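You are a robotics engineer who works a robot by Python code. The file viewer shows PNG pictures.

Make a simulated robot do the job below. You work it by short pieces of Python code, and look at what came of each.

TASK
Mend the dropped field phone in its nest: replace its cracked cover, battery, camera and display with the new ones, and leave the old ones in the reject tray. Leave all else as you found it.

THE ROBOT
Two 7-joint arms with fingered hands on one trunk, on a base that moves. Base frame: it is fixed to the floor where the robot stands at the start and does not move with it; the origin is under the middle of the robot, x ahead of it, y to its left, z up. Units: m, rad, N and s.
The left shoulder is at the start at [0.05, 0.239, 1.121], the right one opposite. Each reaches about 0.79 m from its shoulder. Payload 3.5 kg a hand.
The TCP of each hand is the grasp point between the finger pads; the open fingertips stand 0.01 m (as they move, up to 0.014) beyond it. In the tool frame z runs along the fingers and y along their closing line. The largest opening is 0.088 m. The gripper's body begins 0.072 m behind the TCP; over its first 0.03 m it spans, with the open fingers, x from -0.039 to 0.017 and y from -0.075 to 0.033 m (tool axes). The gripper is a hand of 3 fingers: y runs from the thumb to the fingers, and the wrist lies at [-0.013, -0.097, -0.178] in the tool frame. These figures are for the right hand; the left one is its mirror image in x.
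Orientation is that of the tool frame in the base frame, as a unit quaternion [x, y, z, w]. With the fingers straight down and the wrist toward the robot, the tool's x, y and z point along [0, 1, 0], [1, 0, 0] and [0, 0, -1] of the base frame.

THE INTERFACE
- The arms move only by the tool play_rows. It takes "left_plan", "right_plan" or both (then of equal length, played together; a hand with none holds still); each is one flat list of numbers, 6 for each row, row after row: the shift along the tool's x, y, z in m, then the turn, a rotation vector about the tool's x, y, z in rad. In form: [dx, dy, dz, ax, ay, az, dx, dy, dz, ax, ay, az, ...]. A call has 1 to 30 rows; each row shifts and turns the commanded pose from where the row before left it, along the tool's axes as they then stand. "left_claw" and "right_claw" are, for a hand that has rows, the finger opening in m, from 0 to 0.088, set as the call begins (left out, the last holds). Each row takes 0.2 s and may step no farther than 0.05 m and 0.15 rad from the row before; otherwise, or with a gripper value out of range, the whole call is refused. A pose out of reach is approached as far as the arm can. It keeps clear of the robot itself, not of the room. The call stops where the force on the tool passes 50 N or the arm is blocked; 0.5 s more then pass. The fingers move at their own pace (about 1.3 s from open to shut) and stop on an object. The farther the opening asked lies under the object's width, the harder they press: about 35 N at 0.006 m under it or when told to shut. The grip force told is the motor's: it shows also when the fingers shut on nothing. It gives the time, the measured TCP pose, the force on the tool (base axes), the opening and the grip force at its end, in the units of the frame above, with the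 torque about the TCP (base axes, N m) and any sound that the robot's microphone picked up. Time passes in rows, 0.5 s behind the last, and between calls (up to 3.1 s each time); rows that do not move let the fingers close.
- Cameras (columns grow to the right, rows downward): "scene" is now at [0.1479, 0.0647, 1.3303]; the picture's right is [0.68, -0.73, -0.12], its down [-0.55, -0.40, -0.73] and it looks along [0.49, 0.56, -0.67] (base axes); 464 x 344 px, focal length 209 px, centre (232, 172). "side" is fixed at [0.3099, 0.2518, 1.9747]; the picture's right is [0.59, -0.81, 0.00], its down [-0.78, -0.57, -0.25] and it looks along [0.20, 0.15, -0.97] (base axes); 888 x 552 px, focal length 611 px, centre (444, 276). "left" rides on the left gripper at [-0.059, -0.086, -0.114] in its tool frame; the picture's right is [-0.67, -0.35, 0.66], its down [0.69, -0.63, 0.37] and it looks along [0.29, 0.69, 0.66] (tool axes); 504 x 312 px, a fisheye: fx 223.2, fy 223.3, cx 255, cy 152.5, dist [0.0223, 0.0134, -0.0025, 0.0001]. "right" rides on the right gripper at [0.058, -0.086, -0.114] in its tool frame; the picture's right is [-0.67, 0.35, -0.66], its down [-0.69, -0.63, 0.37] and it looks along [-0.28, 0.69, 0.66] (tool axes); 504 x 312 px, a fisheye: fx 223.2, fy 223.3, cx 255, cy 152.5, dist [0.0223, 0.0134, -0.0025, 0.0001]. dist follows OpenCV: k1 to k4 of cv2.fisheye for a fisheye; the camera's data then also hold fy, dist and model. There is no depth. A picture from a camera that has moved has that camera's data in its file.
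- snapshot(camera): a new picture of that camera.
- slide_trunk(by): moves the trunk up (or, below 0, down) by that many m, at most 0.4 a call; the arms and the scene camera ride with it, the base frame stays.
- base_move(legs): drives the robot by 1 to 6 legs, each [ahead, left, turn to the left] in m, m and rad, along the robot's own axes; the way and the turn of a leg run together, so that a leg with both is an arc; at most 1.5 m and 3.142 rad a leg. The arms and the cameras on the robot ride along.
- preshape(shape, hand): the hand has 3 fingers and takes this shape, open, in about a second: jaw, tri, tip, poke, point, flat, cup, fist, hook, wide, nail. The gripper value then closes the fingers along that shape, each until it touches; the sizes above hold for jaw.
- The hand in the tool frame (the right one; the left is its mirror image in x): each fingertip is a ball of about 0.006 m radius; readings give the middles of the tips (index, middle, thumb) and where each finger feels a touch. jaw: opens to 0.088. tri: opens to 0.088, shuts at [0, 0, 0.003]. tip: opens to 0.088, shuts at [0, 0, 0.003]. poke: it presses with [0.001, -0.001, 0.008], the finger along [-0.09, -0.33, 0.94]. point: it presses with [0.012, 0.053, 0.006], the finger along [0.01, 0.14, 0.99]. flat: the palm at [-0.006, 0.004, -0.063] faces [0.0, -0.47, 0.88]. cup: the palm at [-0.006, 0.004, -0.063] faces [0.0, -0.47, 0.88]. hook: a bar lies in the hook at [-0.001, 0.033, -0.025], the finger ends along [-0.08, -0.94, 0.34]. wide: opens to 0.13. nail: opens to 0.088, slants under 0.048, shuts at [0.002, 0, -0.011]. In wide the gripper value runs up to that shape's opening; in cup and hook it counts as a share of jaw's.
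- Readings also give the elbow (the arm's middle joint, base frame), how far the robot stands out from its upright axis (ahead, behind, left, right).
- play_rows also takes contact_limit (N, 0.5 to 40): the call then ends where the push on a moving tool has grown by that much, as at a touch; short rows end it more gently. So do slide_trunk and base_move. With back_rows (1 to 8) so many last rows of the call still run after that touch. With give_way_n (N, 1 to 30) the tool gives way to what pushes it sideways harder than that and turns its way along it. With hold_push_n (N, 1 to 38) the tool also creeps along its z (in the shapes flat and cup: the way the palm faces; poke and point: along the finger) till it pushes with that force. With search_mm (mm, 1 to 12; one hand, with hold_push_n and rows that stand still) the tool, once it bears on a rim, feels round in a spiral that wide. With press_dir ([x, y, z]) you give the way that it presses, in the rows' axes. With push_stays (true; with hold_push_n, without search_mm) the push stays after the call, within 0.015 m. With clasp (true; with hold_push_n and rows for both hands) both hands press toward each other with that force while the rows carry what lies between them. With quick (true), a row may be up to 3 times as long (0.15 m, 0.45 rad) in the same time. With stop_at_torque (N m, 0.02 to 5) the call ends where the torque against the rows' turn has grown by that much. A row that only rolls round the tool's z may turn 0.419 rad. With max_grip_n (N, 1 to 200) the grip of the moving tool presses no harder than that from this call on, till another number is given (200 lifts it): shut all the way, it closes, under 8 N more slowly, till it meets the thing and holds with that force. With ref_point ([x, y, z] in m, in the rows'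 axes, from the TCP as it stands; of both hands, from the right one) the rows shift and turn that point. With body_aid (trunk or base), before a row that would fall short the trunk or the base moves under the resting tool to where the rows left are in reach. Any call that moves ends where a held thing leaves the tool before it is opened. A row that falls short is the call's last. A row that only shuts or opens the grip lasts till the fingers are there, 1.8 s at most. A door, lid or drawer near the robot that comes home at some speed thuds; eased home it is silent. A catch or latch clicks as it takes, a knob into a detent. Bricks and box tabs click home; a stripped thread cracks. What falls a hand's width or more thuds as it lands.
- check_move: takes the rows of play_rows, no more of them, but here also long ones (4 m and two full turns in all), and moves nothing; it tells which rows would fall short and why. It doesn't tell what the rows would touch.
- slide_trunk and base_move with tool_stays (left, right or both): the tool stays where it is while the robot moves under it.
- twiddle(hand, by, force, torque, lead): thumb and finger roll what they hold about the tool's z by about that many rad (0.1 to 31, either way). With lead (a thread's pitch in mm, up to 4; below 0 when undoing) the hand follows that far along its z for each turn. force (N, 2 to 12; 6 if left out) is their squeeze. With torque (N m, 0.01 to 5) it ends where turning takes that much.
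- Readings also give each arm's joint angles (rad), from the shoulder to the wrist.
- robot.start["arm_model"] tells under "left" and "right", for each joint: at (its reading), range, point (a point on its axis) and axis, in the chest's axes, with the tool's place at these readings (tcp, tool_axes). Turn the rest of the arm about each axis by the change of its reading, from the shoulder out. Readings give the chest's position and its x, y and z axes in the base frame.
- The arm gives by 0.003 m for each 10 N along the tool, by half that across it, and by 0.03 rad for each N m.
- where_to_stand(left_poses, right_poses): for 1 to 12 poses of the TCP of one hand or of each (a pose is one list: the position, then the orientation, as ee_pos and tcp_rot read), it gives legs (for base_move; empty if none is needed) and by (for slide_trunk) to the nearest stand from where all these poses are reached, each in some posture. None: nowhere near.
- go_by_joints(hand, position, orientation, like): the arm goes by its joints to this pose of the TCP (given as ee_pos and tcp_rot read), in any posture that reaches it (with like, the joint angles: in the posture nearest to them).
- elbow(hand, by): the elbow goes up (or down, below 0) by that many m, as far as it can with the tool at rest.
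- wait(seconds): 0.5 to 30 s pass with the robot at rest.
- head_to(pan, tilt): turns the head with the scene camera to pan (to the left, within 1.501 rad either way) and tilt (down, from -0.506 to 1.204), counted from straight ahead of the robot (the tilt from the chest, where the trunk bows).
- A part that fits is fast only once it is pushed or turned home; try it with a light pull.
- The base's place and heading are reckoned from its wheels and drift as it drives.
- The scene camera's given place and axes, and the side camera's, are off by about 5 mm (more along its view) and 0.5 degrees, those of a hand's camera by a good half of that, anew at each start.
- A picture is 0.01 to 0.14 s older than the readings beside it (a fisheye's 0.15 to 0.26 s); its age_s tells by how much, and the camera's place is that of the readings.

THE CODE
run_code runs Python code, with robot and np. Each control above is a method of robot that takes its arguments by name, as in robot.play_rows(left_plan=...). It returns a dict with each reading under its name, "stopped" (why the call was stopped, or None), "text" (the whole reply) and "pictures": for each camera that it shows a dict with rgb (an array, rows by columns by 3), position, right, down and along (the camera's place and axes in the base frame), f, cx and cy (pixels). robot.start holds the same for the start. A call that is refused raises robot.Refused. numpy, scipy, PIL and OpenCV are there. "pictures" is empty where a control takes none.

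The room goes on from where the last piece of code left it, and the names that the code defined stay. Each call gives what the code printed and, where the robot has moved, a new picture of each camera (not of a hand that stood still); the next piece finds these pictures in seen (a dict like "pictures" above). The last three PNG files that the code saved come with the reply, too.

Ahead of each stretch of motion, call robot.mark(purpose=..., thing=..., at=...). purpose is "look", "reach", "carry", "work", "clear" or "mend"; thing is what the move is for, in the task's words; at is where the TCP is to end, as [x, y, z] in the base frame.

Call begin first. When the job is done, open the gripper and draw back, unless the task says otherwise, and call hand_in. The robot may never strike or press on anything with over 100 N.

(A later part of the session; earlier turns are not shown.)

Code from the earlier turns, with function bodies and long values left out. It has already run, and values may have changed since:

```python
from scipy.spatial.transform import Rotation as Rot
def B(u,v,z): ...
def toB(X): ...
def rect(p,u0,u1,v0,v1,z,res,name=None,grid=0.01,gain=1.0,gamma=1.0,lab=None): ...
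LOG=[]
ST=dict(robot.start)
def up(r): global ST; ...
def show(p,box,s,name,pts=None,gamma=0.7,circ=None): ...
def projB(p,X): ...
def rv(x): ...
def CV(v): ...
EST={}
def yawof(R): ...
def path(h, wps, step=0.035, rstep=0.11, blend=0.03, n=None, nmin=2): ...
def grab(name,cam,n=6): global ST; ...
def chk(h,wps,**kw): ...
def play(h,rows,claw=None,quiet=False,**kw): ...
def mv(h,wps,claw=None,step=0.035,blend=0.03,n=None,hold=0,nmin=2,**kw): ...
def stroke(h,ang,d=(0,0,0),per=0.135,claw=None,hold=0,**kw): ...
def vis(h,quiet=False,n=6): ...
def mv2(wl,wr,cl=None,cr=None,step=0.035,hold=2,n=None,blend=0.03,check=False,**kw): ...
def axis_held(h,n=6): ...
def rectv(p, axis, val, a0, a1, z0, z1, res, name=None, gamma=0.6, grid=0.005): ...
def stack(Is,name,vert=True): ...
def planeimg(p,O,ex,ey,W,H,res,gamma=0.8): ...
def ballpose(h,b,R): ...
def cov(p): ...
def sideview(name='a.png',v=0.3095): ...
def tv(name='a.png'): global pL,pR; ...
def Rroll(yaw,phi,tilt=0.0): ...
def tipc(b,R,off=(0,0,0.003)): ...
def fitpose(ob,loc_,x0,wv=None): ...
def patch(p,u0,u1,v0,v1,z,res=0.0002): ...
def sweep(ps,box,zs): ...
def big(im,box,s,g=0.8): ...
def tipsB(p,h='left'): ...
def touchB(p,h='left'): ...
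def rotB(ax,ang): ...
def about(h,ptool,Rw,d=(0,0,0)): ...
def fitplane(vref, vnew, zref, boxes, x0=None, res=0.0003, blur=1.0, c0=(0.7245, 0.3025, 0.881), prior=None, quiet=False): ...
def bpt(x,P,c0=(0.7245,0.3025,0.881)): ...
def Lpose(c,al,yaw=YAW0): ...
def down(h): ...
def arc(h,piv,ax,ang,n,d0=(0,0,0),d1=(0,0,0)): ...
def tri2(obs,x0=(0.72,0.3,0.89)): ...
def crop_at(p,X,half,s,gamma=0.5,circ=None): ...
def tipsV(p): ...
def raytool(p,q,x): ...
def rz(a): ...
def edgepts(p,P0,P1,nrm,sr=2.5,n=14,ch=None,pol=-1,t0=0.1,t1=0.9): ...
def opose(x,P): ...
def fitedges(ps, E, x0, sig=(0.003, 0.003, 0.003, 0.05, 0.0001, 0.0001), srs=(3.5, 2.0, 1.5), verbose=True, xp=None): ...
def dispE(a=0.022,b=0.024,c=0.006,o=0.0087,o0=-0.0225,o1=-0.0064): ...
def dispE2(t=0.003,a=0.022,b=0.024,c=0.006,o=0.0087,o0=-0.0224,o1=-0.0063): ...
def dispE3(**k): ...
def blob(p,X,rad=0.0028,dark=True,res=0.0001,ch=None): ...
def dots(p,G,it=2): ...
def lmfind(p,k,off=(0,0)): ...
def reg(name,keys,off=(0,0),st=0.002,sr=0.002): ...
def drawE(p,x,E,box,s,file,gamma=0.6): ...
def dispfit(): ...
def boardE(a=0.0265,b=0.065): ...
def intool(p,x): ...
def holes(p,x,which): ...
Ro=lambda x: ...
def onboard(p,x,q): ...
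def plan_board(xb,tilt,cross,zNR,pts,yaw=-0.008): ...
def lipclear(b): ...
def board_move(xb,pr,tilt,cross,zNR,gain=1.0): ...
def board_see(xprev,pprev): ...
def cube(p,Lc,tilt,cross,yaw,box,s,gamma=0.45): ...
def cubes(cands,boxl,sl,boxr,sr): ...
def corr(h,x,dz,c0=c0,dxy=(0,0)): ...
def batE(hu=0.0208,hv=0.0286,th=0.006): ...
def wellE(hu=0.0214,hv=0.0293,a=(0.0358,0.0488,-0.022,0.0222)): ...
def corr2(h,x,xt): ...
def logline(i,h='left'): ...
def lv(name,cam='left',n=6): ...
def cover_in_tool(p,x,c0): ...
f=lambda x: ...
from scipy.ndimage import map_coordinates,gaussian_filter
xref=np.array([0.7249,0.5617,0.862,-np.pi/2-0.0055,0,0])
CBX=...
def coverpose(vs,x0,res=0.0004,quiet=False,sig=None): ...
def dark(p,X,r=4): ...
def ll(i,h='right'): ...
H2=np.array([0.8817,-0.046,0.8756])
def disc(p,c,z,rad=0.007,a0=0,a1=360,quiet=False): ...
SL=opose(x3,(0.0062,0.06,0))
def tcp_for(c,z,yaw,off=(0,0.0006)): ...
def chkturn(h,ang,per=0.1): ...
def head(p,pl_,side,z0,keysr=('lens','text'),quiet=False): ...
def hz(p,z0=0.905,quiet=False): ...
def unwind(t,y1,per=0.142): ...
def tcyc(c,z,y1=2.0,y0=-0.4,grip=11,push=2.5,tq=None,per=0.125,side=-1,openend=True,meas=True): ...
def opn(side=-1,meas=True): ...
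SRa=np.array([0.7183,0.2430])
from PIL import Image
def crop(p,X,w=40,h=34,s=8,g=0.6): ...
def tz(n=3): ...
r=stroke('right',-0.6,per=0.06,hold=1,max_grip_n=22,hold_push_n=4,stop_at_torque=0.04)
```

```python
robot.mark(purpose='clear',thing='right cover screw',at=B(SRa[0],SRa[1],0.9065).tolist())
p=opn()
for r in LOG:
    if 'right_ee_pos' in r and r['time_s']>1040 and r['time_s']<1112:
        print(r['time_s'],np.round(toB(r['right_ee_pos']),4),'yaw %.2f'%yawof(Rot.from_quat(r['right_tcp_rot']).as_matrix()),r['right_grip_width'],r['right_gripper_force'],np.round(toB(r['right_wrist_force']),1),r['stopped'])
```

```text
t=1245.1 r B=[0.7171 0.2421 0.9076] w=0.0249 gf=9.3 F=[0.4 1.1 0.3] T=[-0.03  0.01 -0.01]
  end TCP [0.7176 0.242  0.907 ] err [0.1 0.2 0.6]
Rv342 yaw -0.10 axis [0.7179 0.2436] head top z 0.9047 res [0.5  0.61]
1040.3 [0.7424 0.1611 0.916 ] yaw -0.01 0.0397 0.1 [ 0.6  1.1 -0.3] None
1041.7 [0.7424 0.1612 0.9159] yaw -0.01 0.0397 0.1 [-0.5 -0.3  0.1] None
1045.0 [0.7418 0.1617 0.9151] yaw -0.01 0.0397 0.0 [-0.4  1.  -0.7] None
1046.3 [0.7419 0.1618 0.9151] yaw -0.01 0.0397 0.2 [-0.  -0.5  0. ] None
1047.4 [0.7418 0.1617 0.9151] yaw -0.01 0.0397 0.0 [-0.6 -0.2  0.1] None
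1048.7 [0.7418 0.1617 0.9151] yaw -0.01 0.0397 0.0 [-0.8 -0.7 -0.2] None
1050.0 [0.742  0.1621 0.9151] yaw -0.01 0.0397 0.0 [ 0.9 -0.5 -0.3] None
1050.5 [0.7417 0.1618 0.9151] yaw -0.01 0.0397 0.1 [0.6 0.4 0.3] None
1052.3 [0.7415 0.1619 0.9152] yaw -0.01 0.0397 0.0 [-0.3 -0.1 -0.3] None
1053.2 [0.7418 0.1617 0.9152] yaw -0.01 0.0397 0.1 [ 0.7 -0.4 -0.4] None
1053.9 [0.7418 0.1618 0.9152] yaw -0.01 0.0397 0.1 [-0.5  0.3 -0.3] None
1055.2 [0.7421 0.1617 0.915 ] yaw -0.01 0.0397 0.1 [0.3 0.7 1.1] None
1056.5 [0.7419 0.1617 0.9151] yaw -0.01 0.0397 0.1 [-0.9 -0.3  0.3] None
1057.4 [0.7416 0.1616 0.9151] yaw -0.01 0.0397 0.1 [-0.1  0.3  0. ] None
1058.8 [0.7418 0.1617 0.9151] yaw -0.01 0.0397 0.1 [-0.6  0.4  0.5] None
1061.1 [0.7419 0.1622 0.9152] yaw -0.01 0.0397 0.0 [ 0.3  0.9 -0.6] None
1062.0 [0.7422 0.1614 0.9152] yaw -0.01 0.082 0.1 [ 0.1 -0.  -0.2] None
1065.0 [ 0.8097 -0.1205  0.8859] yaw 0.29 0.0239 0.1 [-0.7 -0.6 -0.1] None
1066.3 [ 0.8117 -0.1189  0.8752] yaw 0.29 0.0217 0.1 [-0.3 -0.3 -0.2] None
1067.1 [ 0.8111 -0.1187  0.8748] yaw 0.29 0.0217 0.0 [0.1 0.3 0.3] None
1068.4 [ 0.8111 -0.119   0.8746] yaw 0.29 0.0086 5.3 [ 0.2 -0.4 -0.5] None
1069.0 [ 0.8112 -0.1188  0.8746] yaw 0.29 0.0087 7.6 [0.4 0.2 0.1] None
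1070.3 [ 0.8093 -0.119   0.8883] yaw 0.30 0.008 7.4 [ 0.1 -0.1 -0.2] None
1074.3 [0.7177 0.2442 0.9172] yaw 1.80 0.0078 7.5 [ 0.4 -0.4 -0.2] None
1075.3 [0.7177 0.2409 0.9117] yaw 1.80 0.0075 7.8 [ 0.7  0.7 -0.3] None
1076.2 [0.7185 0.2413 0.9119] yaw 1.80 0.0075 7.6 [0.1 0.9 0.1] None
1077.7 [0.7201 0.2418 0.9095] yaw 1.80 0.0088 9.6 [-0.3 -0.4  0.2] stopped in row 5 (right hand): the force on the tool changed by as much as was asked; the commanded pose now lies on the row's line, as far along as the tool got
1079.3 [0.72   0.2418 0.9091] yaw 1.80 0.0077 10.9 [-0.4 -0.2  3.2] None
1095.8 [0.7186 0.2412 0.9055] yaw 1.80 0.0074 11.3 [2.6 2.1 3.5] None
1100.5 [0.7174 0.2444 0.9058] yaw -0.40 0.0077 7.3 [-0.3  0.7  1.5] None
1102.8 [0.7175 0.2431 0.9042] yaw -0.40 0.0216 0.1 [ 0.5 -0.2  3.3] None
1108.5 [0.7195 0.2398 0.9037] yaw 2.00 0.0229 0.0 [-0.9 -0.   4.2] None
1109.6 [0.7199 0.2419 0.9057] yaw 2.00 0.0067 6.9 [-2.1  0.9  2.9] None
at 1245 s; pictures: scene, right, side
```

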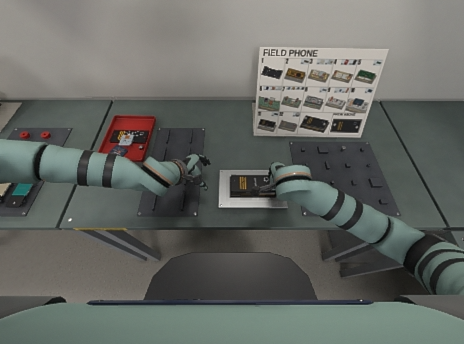

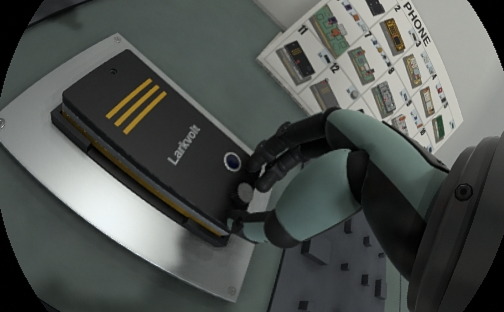

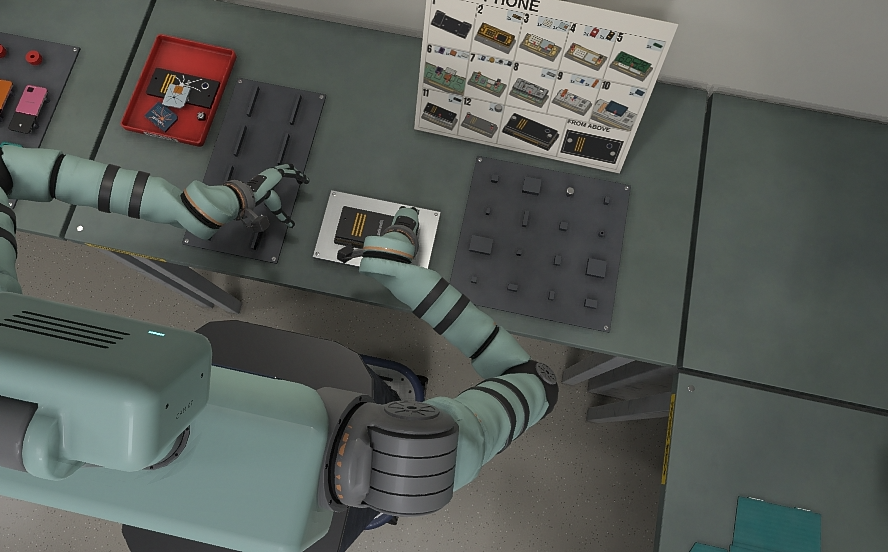

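```python
for r in LOG:
    if 'right_ee_pos' in r and np.linalg.norm(toB(r['right_ee_pos'])[:2]-H2[:2])<0.02 and r['time_s']<600:
        print(r['time_s'],np.round(toB(r['right_ee_pos']),4),'yaw %.2f'%yawof(Rot.from_quat(r['right_tcp_rot']).as_matrix()),r['right_grip_width'],r['right_gripper_force'],np.round(toB(r['right_wrist_force']),1),r['stopped'])
print(EST['left'][0],EST['right'][0])
tH,RH=tcp_for(H2,0.888,0.3)
q=EST['right'][0]
wr=[(q+np.array([0,0,0.025]),None),(np.array([tH[0]-0.01,tH[1]+0.02,0.925]),RH),(tH,RH)]
wl=[(np.array([0.70,0.52,0.98]),None),(np.array([0.66,0.62,1.02]),None)]
mv2(wl,wr,check=True)
```

```text
492.0 [ 0.8828 -0.0469  0.8919] yaw 0.31 0.0052 12.0 [-0.7 -0.8  0.5] None
493.3 [ 0.8814 -0.0462  0.8855] yaw 0.31 0.006 11.9 [-0.5  0.4 -0.6] None
495.1 [ 0.8817 -0.0455  0.8761] yaw 0.31 0.0061 11.7 [-0.8  0.5  1.5] None
495.6 [ 0.8817 -0.0456  0.8761] yaw 0.31 0.0061 12.1 [-0.  -0.1  1.1] None
497.0 [ 0.8818 -0.0462  0.8757] yaw 0.31 0.0226 0.1 [ 0.8 -0.  -0.4] None
497.9 [ 0.8819 -0.0463  0.8757] yaw 0.31 0.0227 0.1 [-0.2 -0.1  0.5] None
[0.735 0.45  0.93 ] [0.7176 0.2418 0.9064]
every row is in reach
left fingertips at the last pose, as now bent (base frame): [[0.391, 0.847, 1.019], [0.385, 0.857, 1.012], [0.31, 0.816, 1.016]]
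right fingertips at the last pose, as now bent (base frame): [[0.834, 0.338, 0.885], [0.839, 0.324, 0.885], [0.809, 0.307, 0.885]]
at 1245 s; pictures: scene, side
```

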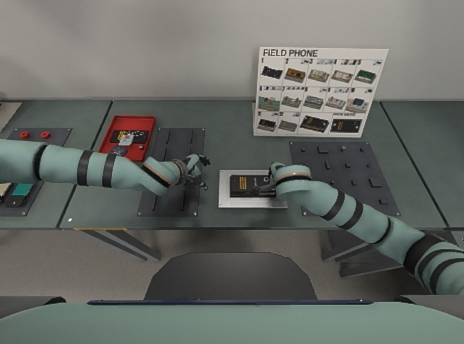

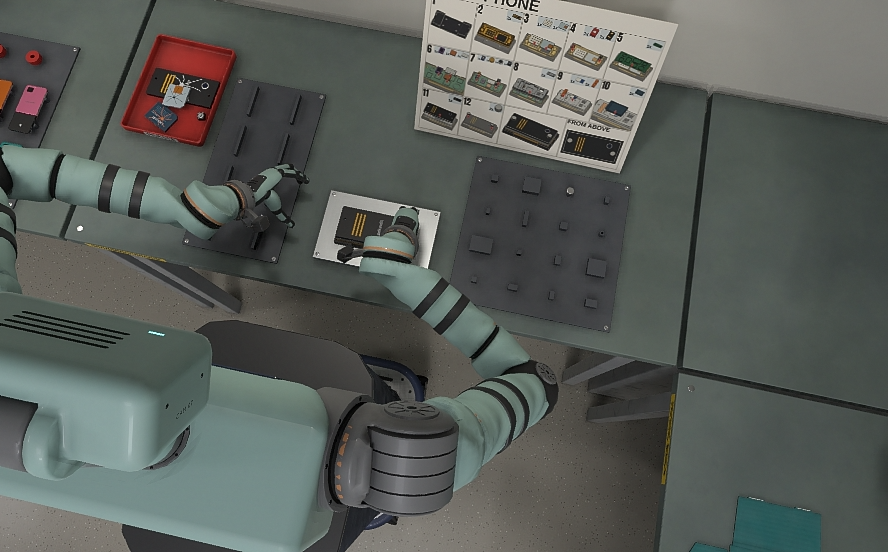

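```python
wr=[(q+np.array([0,0,0.034]),None),(np.array([tH[0]-0.008,tH[1]+0.015,0.925]),RH),(tH,RH)]
robot.mark(purpose='reach',thing='second cover screw',at=B(*tH).tolist())
r=mv2(wl,wr,cr=0.024,step=0.035,hold=2)
p=lv('Rh2a','right'); c=disc(p,H2,0.8756,rad=0.0069)
qq=projB(p,np.array([H2]))[0]
show(p,(int(qq[0])-60,int(qq[1])-50,int(qq[0])+60,int(qq[1])+50),7,'a.png',gamma=0.7)
```

```text
t=1248.2 stop=None
 left B=[0.6605 0.6197 1.0204] w=0.0747 gf=0.1 F=[ 0.3 -0.7  0.2] T=[0.02 0.04 0.01]
 right B=[ 0.8807 -0.0453  0.8875] w=0.0249 gf=0.1 F=[-0.5 -0.6  0.7] T=[0.02 0.02 0.03]
Rh2a TCP [ 0.8808 -0.0449  0.8875] yaw 0.3034 z [-0.001   0.0015 -1.    ]
disc [ 0.8815 -0.0454] n 45 res 0.11 r 6.81 tool [-0.7  0.5 11.9]
at 1248 s; pictures: scene, right, left, side, a.png
```

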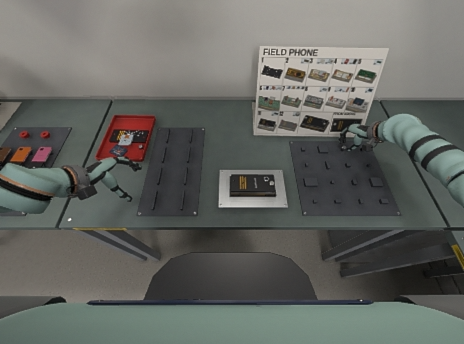

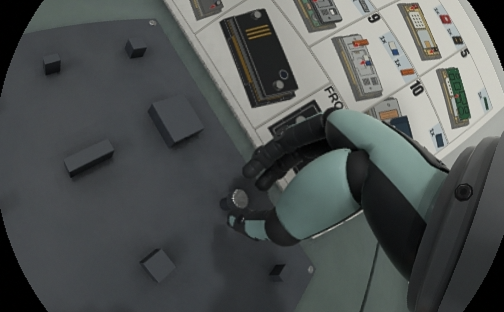

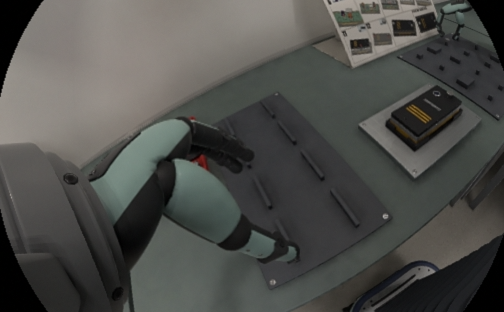

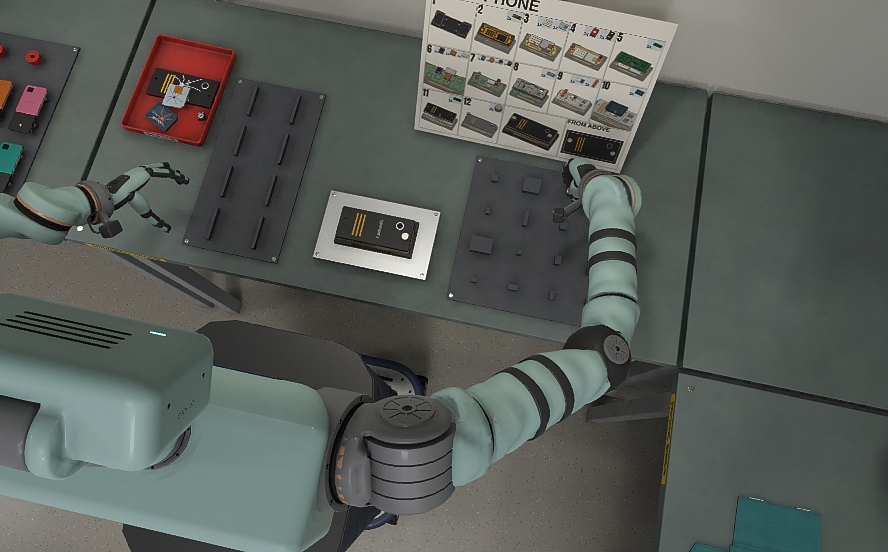

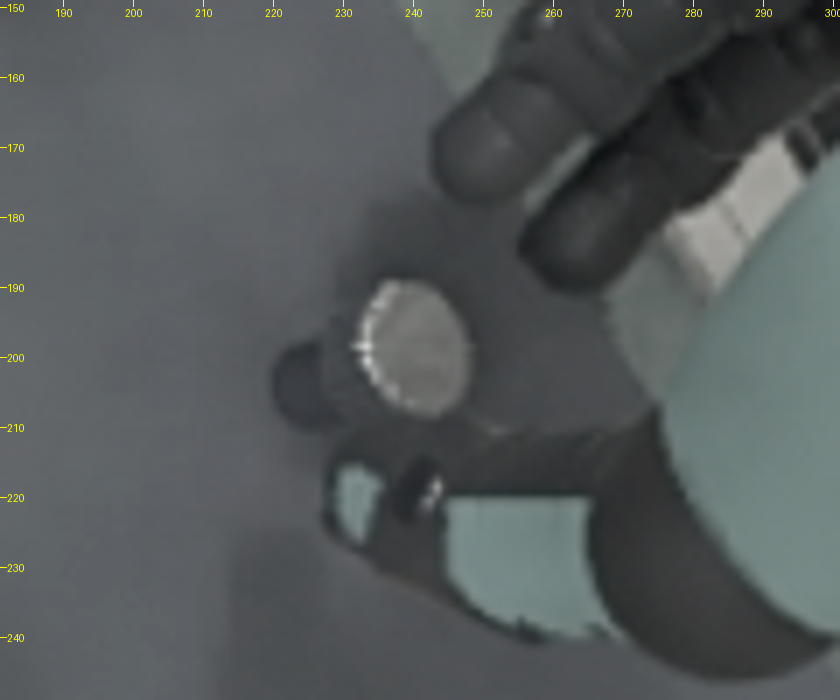

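```python
grab('Sfin0','side',6)
q,R=EST['right']; t=q+toB(R@np.array([-0.0005,-0.0001,0.0122]))
robot.mark(purpose='reach',thing='second cover screw',at=B(*t).tolist())
r=mv('right',(t,None),n=3,hold=1)
p=lv('Rh2b','right'); c=disc(p,H2,0.8756,rad=0.0069)
qq=projB(p,np.array([H2]))[0]
show(p,(int(qq[0])-60,int(qq[1])-50,int(qq[0])+60,int(qq[1])+50),7,'a.png',gamma=0.7)
```

```text
t=1249.1 r B=[ 0.8804 -0.0457  0.8768] w=0.0249 gf=0.1 F=[0.2 0.7 0.1] T=[-0.01  0.   -0.02]
Rh2b TCP [ 0.8808 -0.0469  0.877 ] yaw 0.2997 z [-0.0009  0.0008 -1.    ]
disc [ 0.8809 -0.0454] n 45 res 0.11 r 6.80 tool [1.4 0.5 1.4]
at 1249 s; pictures: scene, right, side, a.png
```

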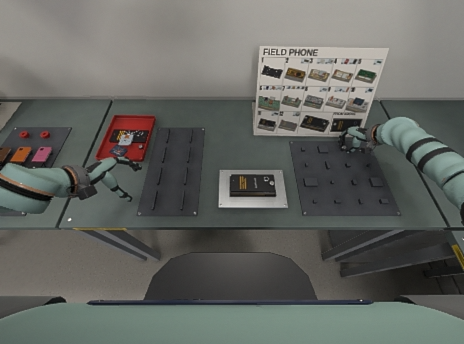

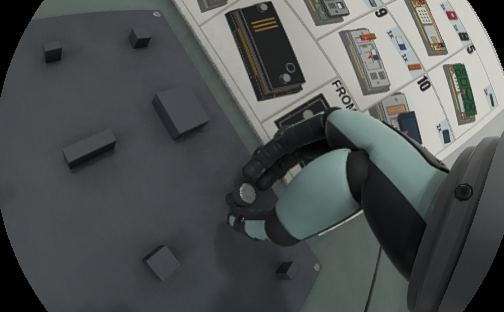

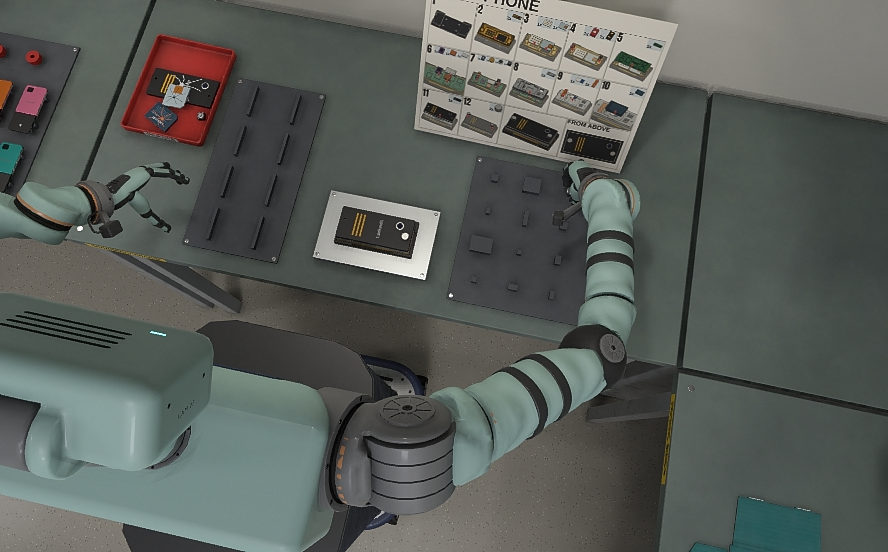

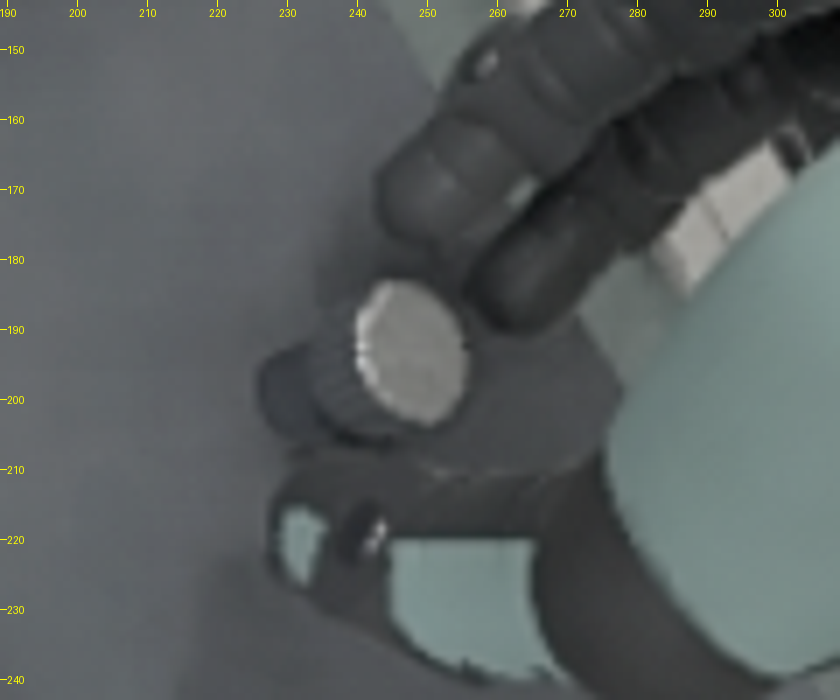

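```python
q,R=EST['right']; t=q+toB(R@np.array([0.0012,0.0,0.0013]))
r=mv('right',(t,None),n=1,hold=4,claw=0.0,max_grip_n=7)
p=lv('Rh2c','right'); c=disc(p,H2,0.8756,rad=0.0069)
qq=projB(p,np.array([H2]))[0]
show(p,(int(qq[0])-60,int(qq[1])-50,int(qq[0])+60,int(qq[1])+50),7,'a.png',gamma=0.7)
```

```text
t=1250.6 r B=[ 0.8797 -0.0455  0.8741] w=0.0114 gf=5.0 F=[ 1.   0.3 -0.6] T=[ 0.   -0.02 -0.01] meanF=[1.  0.3 0.1]
    right_touch: [[0.004, 0.0057, 0.0021], [-0.004, 0.0066, 0.0032], [0.0, -0.0059, 0.0008]] tips [[0.008, 0.0079, 0.0029], [-0.0068, 0.011, 0.0023], [-0.0001, -0.0111, 0.0011]]
Rh2c TCP [ 0.8799 -0.0458  0.8739] yaw 0.2993 z [-0.0032  0.001  -0.9999]
disc [ 0.8805 -0.0464] n 36 res 0.25 r 6.95 tool [-0.8  0.3 -1.7]
at 1251 s; pictures: scene, right, side, a.png
```

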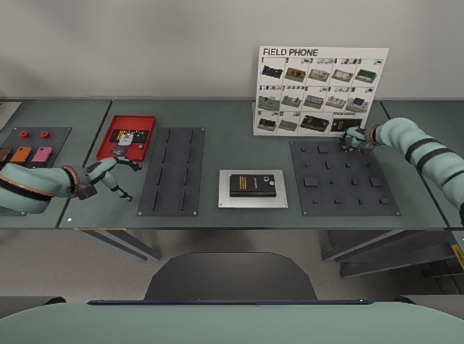

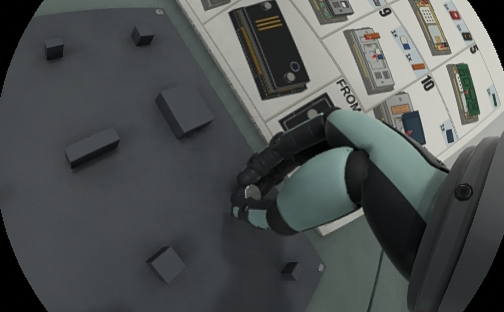

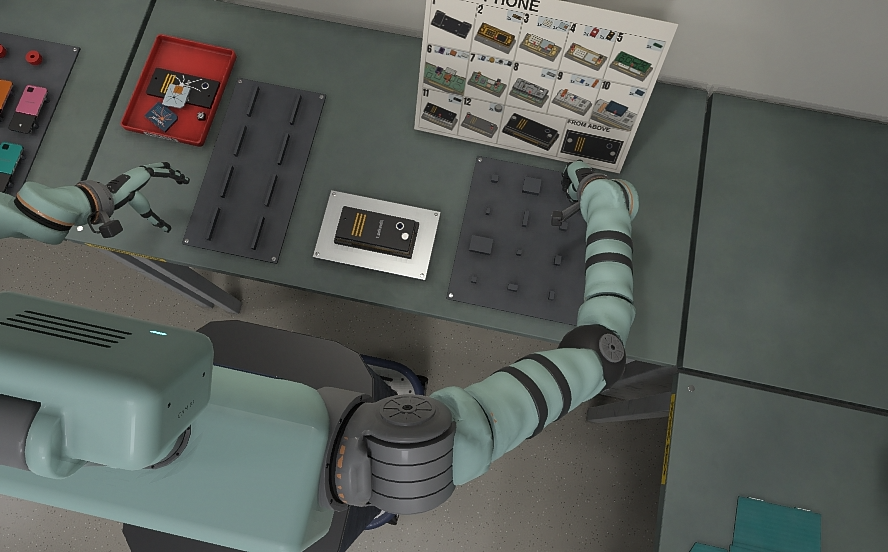

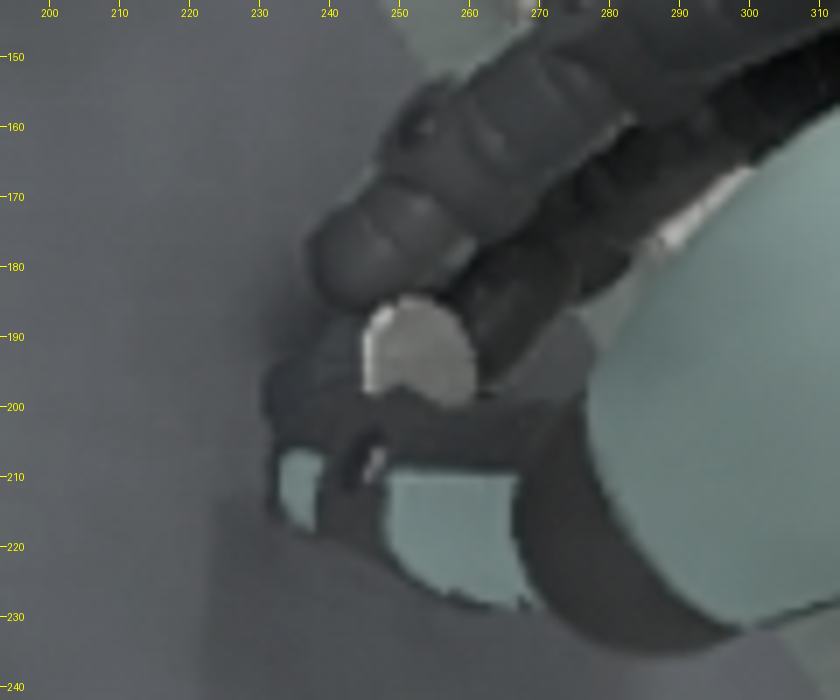

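```python
robot.mark(purpose='carry',thing='second cover screw',at=B(SL[0],SL[1],0.9145).tolist())
q,R=EST['right']
rows=np.array([[0,0,0,0,0,0],[0,0,-0.003,0,0,0],[0,0,-0.005,0,0,0],[0,0,-0.007,0,0,0]])
r=play('right',rows,0.0,max_grip_n=9); EST['right']=(q+toB(R@np.array([0,0,-0.015])),R)
p=lv('Rh2d','right')
X=toB(p['tp'])+toB(p['tR']@np.array([-0.0002,0.0006,-0.0017])); c=disc(p,X,X[2],rad=0.0069)
tip=toB(p['tp'])+toB(p['tR']@np.array([-0.0002,0.0006,0.0131]))
qq=projB(p,np.array([X,tip]))
print(qq)
show(p,(int(qq[0,0])-60,int(qq[0,1])-45,int(qq[0,0])+40,int(qq[0,1])+45),9,'a.png',pts=qq,gamma=0.6)
```

```text
t=1251.9 r B=[ 0.8815 -0.0461  0.8906] w=0.0087 gf=7.5 F=[ 0.7 -1.  -0.5] T=[-0.   -0.03 -0.03]
    right_touch: [[0.0042, 0.0049, 0.0037], [-0.0046, 0.0072, 0.0023], [-0.0008, -0.0059, 0.0017]] tips [[0.0075, 0.007, 0.003], [-0.0065, 0.0104, 0.0032], [-0.0006, -0.0114, 0.0014]]
Rh2d TCP [ 0.8812 -0.0453  0.8907] yaw 0.3011 z [-0.0023 -0.0005 -1.    ]
disc [ 0.8816 -0.0466] n 37 res 0.20 r 6.78 tool [-1.3  0.  -1.7]
[[252.6253 193.546 ]
 [239.0263 198.4594]]
Traceback (most recent call last):
  File "code410", line 10, in <module>
    show(p,(int(qq[0,0])-60,int(qq[0,1])-45,int(qq[0,0])+40,int(qq[0,1])+45),9,'a.png',pts=qq,gamma=0.6)
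    ~~~~^^^^^^^^^^^^^^^^^^^^^^^^^^^^^^^^^^^^^^^^^^^^^^^^^^^^^^^^^^^^^^^^^^^^^^^^^^^^^^^^^^^^^^^^^^^^^^^^
  File "code13", line 9, in show
    q=(proj(p,X)-box[:2])*s; d.ellipse([q[0]-1.5,q[1]-1.5,q[0]+1.5,q[1]+1.5],fill=(255,0,0))
       ~~~~^^^^^
  File "code2", line 16, in proj
    X=np.asarray(X,float); D=X-p['position']
                             ~^~~~~~~~~~~~~~
ValueError: operands could not be broadcast together with shapes (2,) (3,)
at 1252 s; pictures: scene, right, side
```

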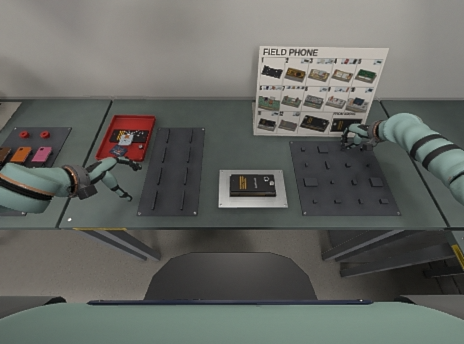

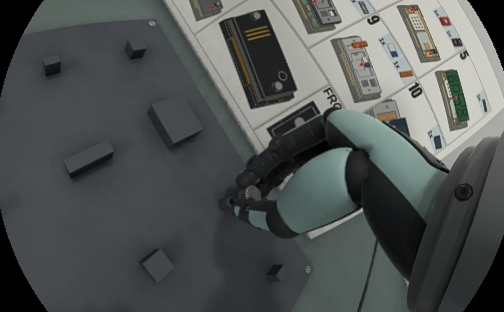

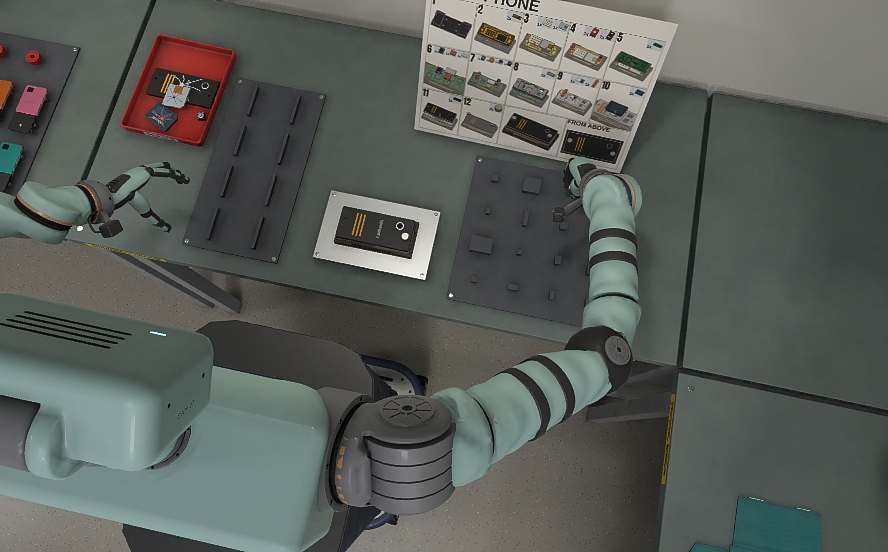

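```python
def cropT(p,tool,w=34,h=30,s=10,g=0.55):
    X=toB(p['tp'])+toB(p['tR']@np.array(tool)); return crop(p,X,w,h,s,g)
ims=[cropT(CV(k),[0,0.0006,0.005]) for k in ['Rv306','Rh2d']]
W=Image.new('RGB',(sum(i.width for i in ims),ims[0].height)); x=0
for i in ims: W.paste(i,(x,0)); x+=i.width
W.save('a.png')
p=CV('Rv306'); X=toB(p['tp'])+toB(p['tR']@np.array([-0.0002,0.0006,-0.001])); disc(p,X,X[2],rad=0.0069)
p=CV('Rv309'); X=toB(p['tp'])+toB(p['tR']@np.array([-0.0002,0.0006,-0.001])); disc(p,X,X[2],rad=0.0069)
tS,RS=tcp_for(SL,0.9145,1.8,(-0.0008,0.0003))
q=EST['right'][0]
wr=[(q+np.array([-0.01,0.01,0.035]),None),(np.array([tS[0]+0.003,tS[1]-0.02,0.93]),RS),(tS,RS)]
chk('right',wr)
print(len(path('right',wr)[0]))
```

```text
disc [0.7174 0.2444] n 35 res 0.70 r 6.42 tool [-0.  -0.5 -1. ]
disc [0.7185 0.2414] n 37 res 0.62 r 6.56 tool [-0.3 -0.7 -1. ]
every row is in reach
right fingertips at the last pose, as now bent (base frame): [[0.508, 0.631, 0.912], [0.517, 0.642, 0.912], [0.524, 0.621, 0.913]]
18
at 1252 s; pictures: scene, side, a.png
```

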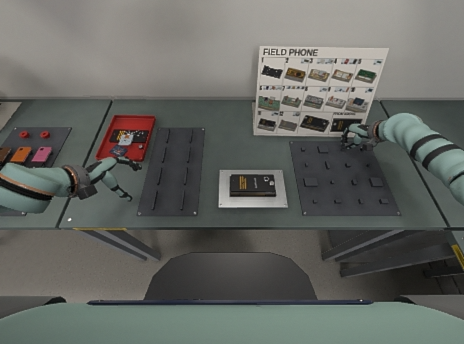

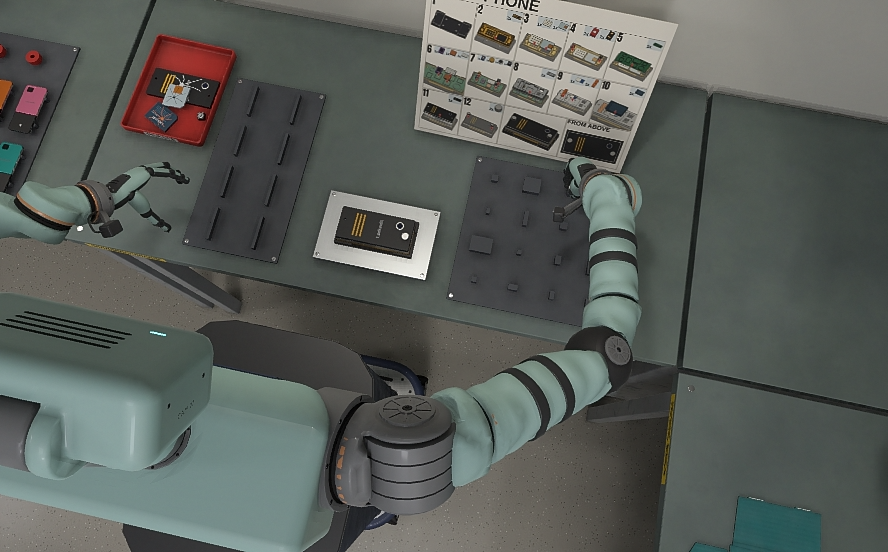

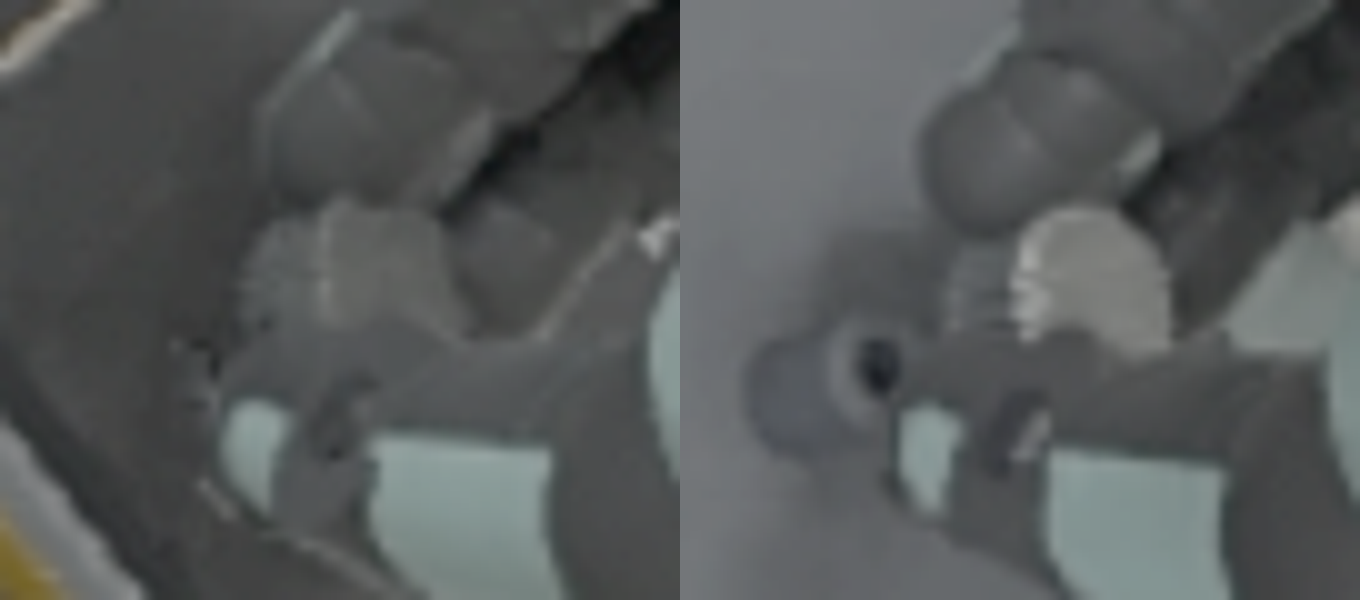

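```python
AX2=np.array([-0.0010,0.0003])
tS,RS=tcp_for(SL,0.9150,1.8,AX2)
wr=[(q+np.array([-0.01,0.01,0.035]),None),(np.array([tS[0]+0.003,tS[1]-0.02,0.93]),RS),(tS,RS)]
robot.mark(purpose='carry',thing='second cover screw',at=B(*tS).tolist())
r=mv('right',wr,hold=2)
p=vis('right')
print('hole in tool',np.round(p['tR'].T@(B(SL[0],SL[1],0.8958)-p['tp'])*1e3,1))
qq=projB(p,np.array([[SL[0],SL[1],0.8958]]))[0]; print(qq)
show(p,(int(qq[0])-50,int(qq[1])-45,int(qq[0])+50,int(qq[1])+45),9,'a.png',pts=[B(SL[0],SL[1],0.8958)],gamma=0.55)
```

```text
t=1256.4 r B=[0.7307 0.3619 0.9146] w=0.0079 gf=6.2 F=[0.6 0.4 0.3] T=[0.02 0.02 0.01] meanF=[ 0.1  0.1 -0.3]
    right_touch: [[0.0033, 0.0053, 0.0034], [-0.0051, 0.0076, 0.0032], [-0.0003, -0.0043, 0.0018]] tips [[0.0075, 0.007, 0.003], [-0.0085, 0.01, 0.0026], [-0.0008, -0.01, 0.0026]]
Rv343 n [41, 7, 0, 24] res [0.01, -0.04, 0.02] dv [-0.43 -0.03 -0.06] [0.1 0.1 0.7] TCP [0.7298 0.3617 0.9148] yaw 1.7967 z [-0.0023  0.0032 -0.9999]
   err vs cmd [-0.4 -0.7 -0.2]
hole in tool [-1.6  0.8 19. ]
[235.5528 201.13  ]
at 1256 s; pictures: scene, right, side, a.png
```

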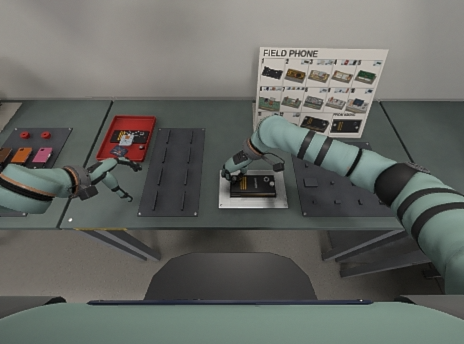

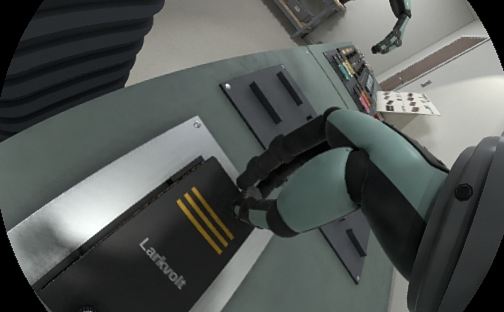

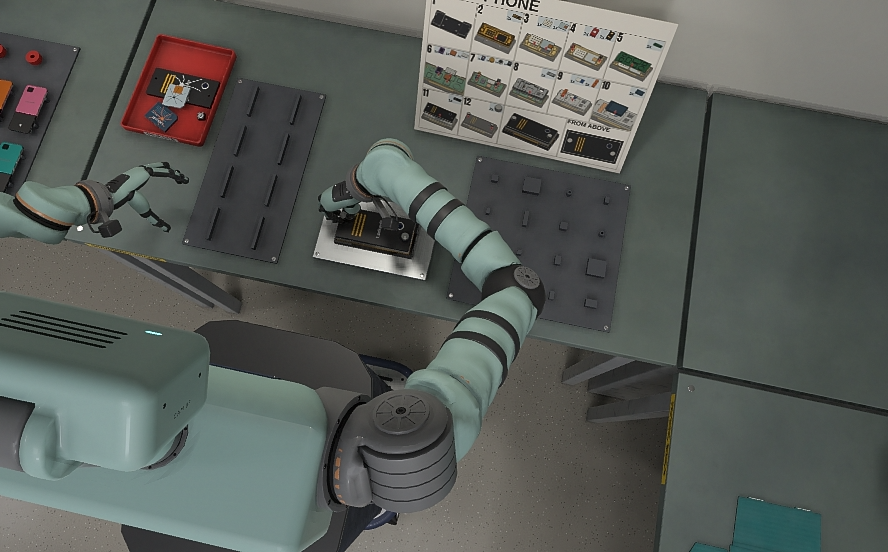

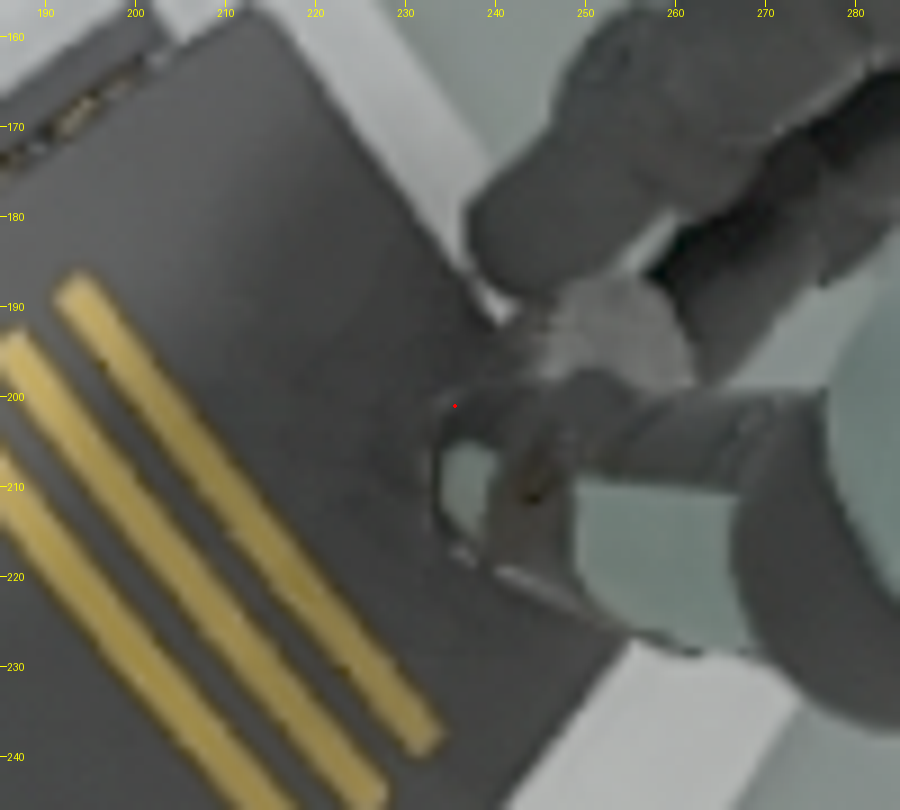

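```python
X=toB(p['tp'])+toB(p['tR']@np.array([-0.0015,0.000,-0.0017])); c=disc(p,X,X[2],rad=0.0069)
ims=[cropT(CV(k),[0,0.0006,0.005]) for k in ['Rh2d','Rv343']]
W=Image.new('RGB',(sum(i.width for i in ims),ims[0].height)); x=0
for i in ims: W.paste(i,(x,0)); x+=i.width
W.save('a.png')
```

```text
disc [0.7316 0.3622] n 31 res 0.21 r 6.82 tool [-1.9  0.1 -1.7]
(p, u0, u1, v0, v1, z, res, name=None, grid=0.01, gain=1.0, gamma=1.0, lab=None)
at 1256 s; pictures: a.png
```

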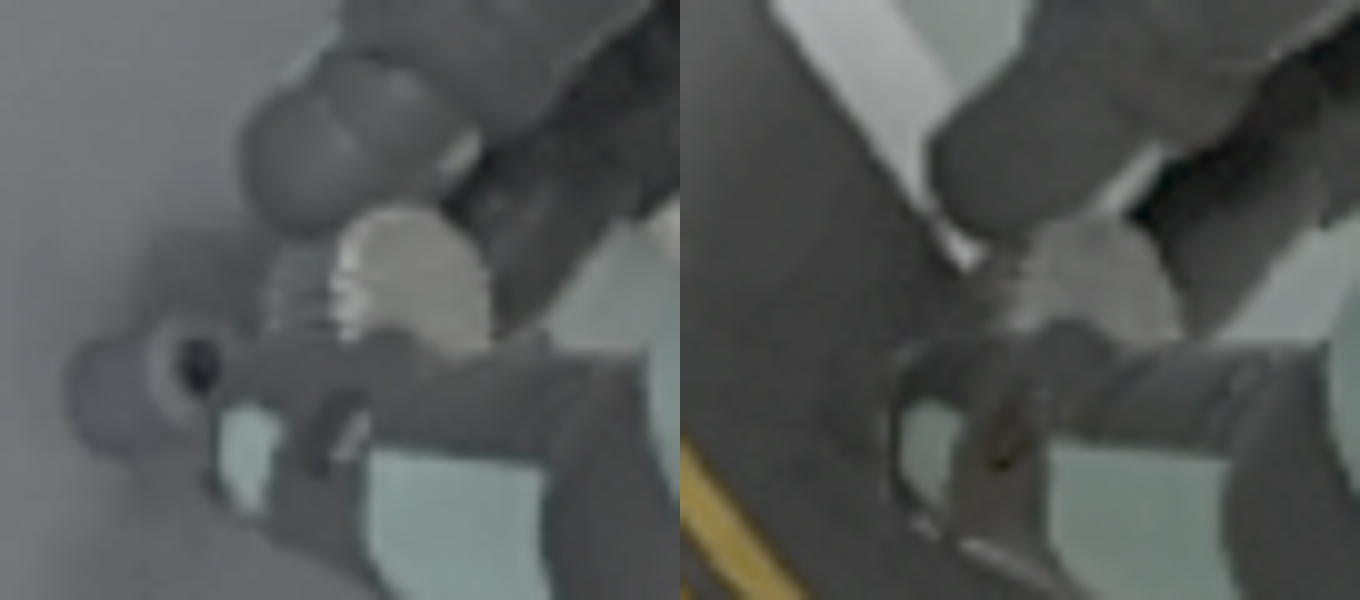

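```python
print(xref,CBX)
def holefind(p,c,z,rad=0.004):
    # darkest blob centroid
    s=np.arange(-rad,rad,0.0001); U,V=np.meshgrid(c[0]+s,c[1]+s); X=np.stack([U.ravel(),V.ravel(),0*U.ravel()+z],1)
    q=projB(p,X)-0.5; g=map_coordinates(p['rgb'].astype(float).mean(2),[q[:,1],q[:,0]],order=3)
    w=np.clip(np.median(g)-g-4,0,None); return (X*w[:,None]).sum(0)/w.sum()
x0=np.array([0.7245,0.303,0.8958,0,0,0.0]); 
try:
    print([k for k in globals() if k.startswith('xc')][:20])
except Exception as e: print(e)
outs=[]
for k in ['Rv340','Rv338','Rv342','Rv336']:
    pp=CV(k); hc=holefind(pp,SL,0.8958); print(k,np.round(hc,4))
    outs.append(np.array(rect(pp,0.715,0.745,0.335,0.38,0.8958,0.0001,gamma=0.55)) if False else None)
rect(CV('Rv340'),0.715,0.745,0.335,0.38,0.8958,0.00006,name='a.png',grid=0.005,gamma=0.55)
rect(CV('Rv343'),0.715,0.745,0.335,0.38,0.8958,0.00006,name='b.png',grid=0.005,gamma=0.55)
```

```text
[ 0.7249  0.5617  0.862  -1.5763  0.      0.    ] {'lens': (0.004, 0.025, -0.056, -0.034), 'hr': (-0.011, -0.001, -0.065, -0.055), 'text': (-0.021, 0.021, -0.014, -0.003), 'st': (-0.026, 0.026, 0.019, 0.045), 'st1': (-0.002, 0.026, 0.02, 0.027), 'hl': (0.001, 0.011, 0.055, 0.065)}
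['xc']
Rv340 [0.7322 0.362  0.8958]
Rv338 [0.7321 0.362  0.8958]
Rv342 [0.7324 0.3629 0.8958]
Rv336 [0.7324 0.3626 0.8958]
at 1256 s; pictures: a.png, b.png
```

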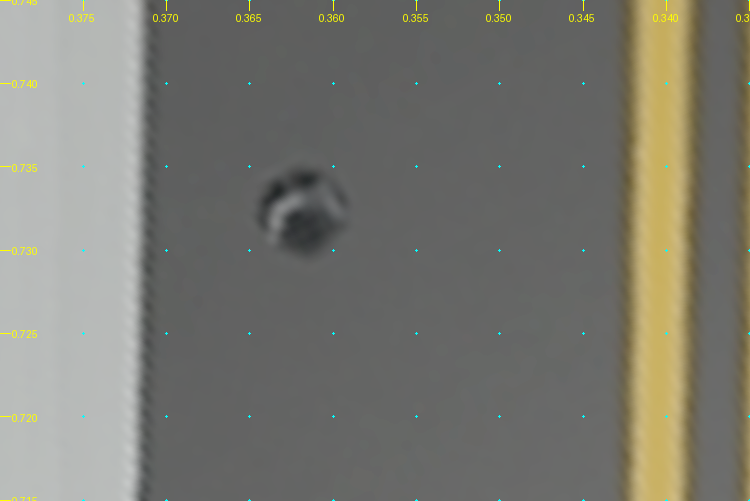

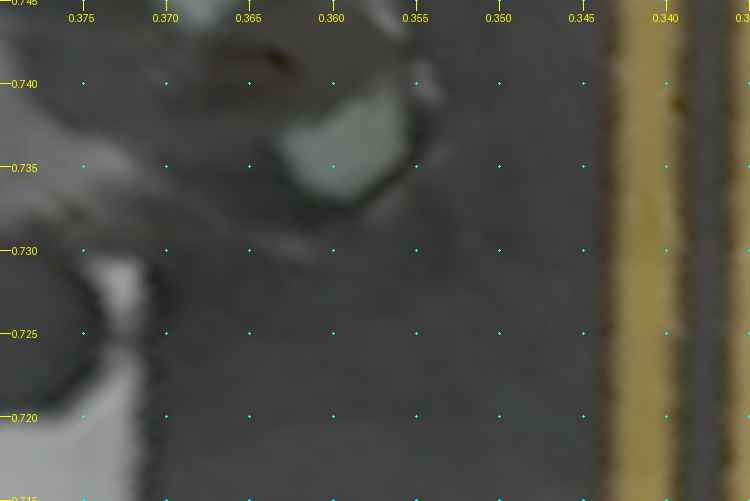

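```python
x0=np.array([0.7245,0.303,0.8958,0,0,0.0])
sig=[0.01,0.01,0.00005,0.1,0.001,0.001]
H=[]
for k in ['Rv340','Rv342','Rv336']:
    pp=CV(k); x=coverpose([(pp,['text','st'])],x0,sig=sig); hc=holefind(pp,SL,0.8958)
    Rz=rv([0,0,x[3]]); l=Rz.T@(hc-x[:3]); print(k,np.round(l*1e3,2)); H.append(l)
H=np.mean(H,0); H[2]=0
x=coverpose([(p,['text','st'])],x0,sig=sig); hc=opose(x,H[None])[0]; print(hc,'tool',np.round(p['tR'].T@(B(*hc)-p['tp'])*1e3,1))
x=coverpose([(p,['st'])],x0,sig=sig); hc=opose(x,H[None])[0]; print(hc,'tool',np.round(p['tR'].T@(B(*hc)-p['tp'])*1e3,1))
# same check on the first screw's approach
for k in ['Rv309','Rv310','Rv311','Rv313']:
    pp=CV(k)
    try:
        L=disc(pp,(0.739,0.258),0.8962,rad=0.0079,quiet=True); A=L+np.array([-0.0209,-0.0152]); print(k,np.round(pp['tR'].T@(B(A[0],A[1],0.8958)-pp['tp'])*1e3,1))
    except Exception as e: print(k,e)
```

```text
cover [ 0.7255  0.3018  0.8957 -0.0106 -0.      0.    ] rms 0.10
Rv340 [ 5.99 60.22  0.08]
cover [ 0.7256  0.303   0.8956 -0.0106 -0.0001  0.    ] rms 0.19
Rv342 [ 6.18 60.    0.24]
cover [ 0.7253  0.3024  0.8958 -0.0149 -0.      0.    ] rms 0.09
Rv336 [ 6.15 60.26  0.02]
cover [ 0.7251  0.3026  0.8958 -0.0095 -0.0001  0.    ] rms 0.23
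[0.7318 0.3627 0.8958] tool [-2.2  0.5 19. ]
cover [ 0.7246  0.3025  0.8958 -0.0129 -0.      0.    ] rms 0.19
[0.7315 0.3626 0.8958] tool [-1.9  0.4 19. ]
Rv309 [ 2.5 -2.1 16.3]
Rv310 [-1.5  2.  13.2]
Rv311 [-2.7  3.4 12.8]
Rv313 [-0.3  0.8  9.2]
at 1256 s; pictures: none, as the robot has not moved
```

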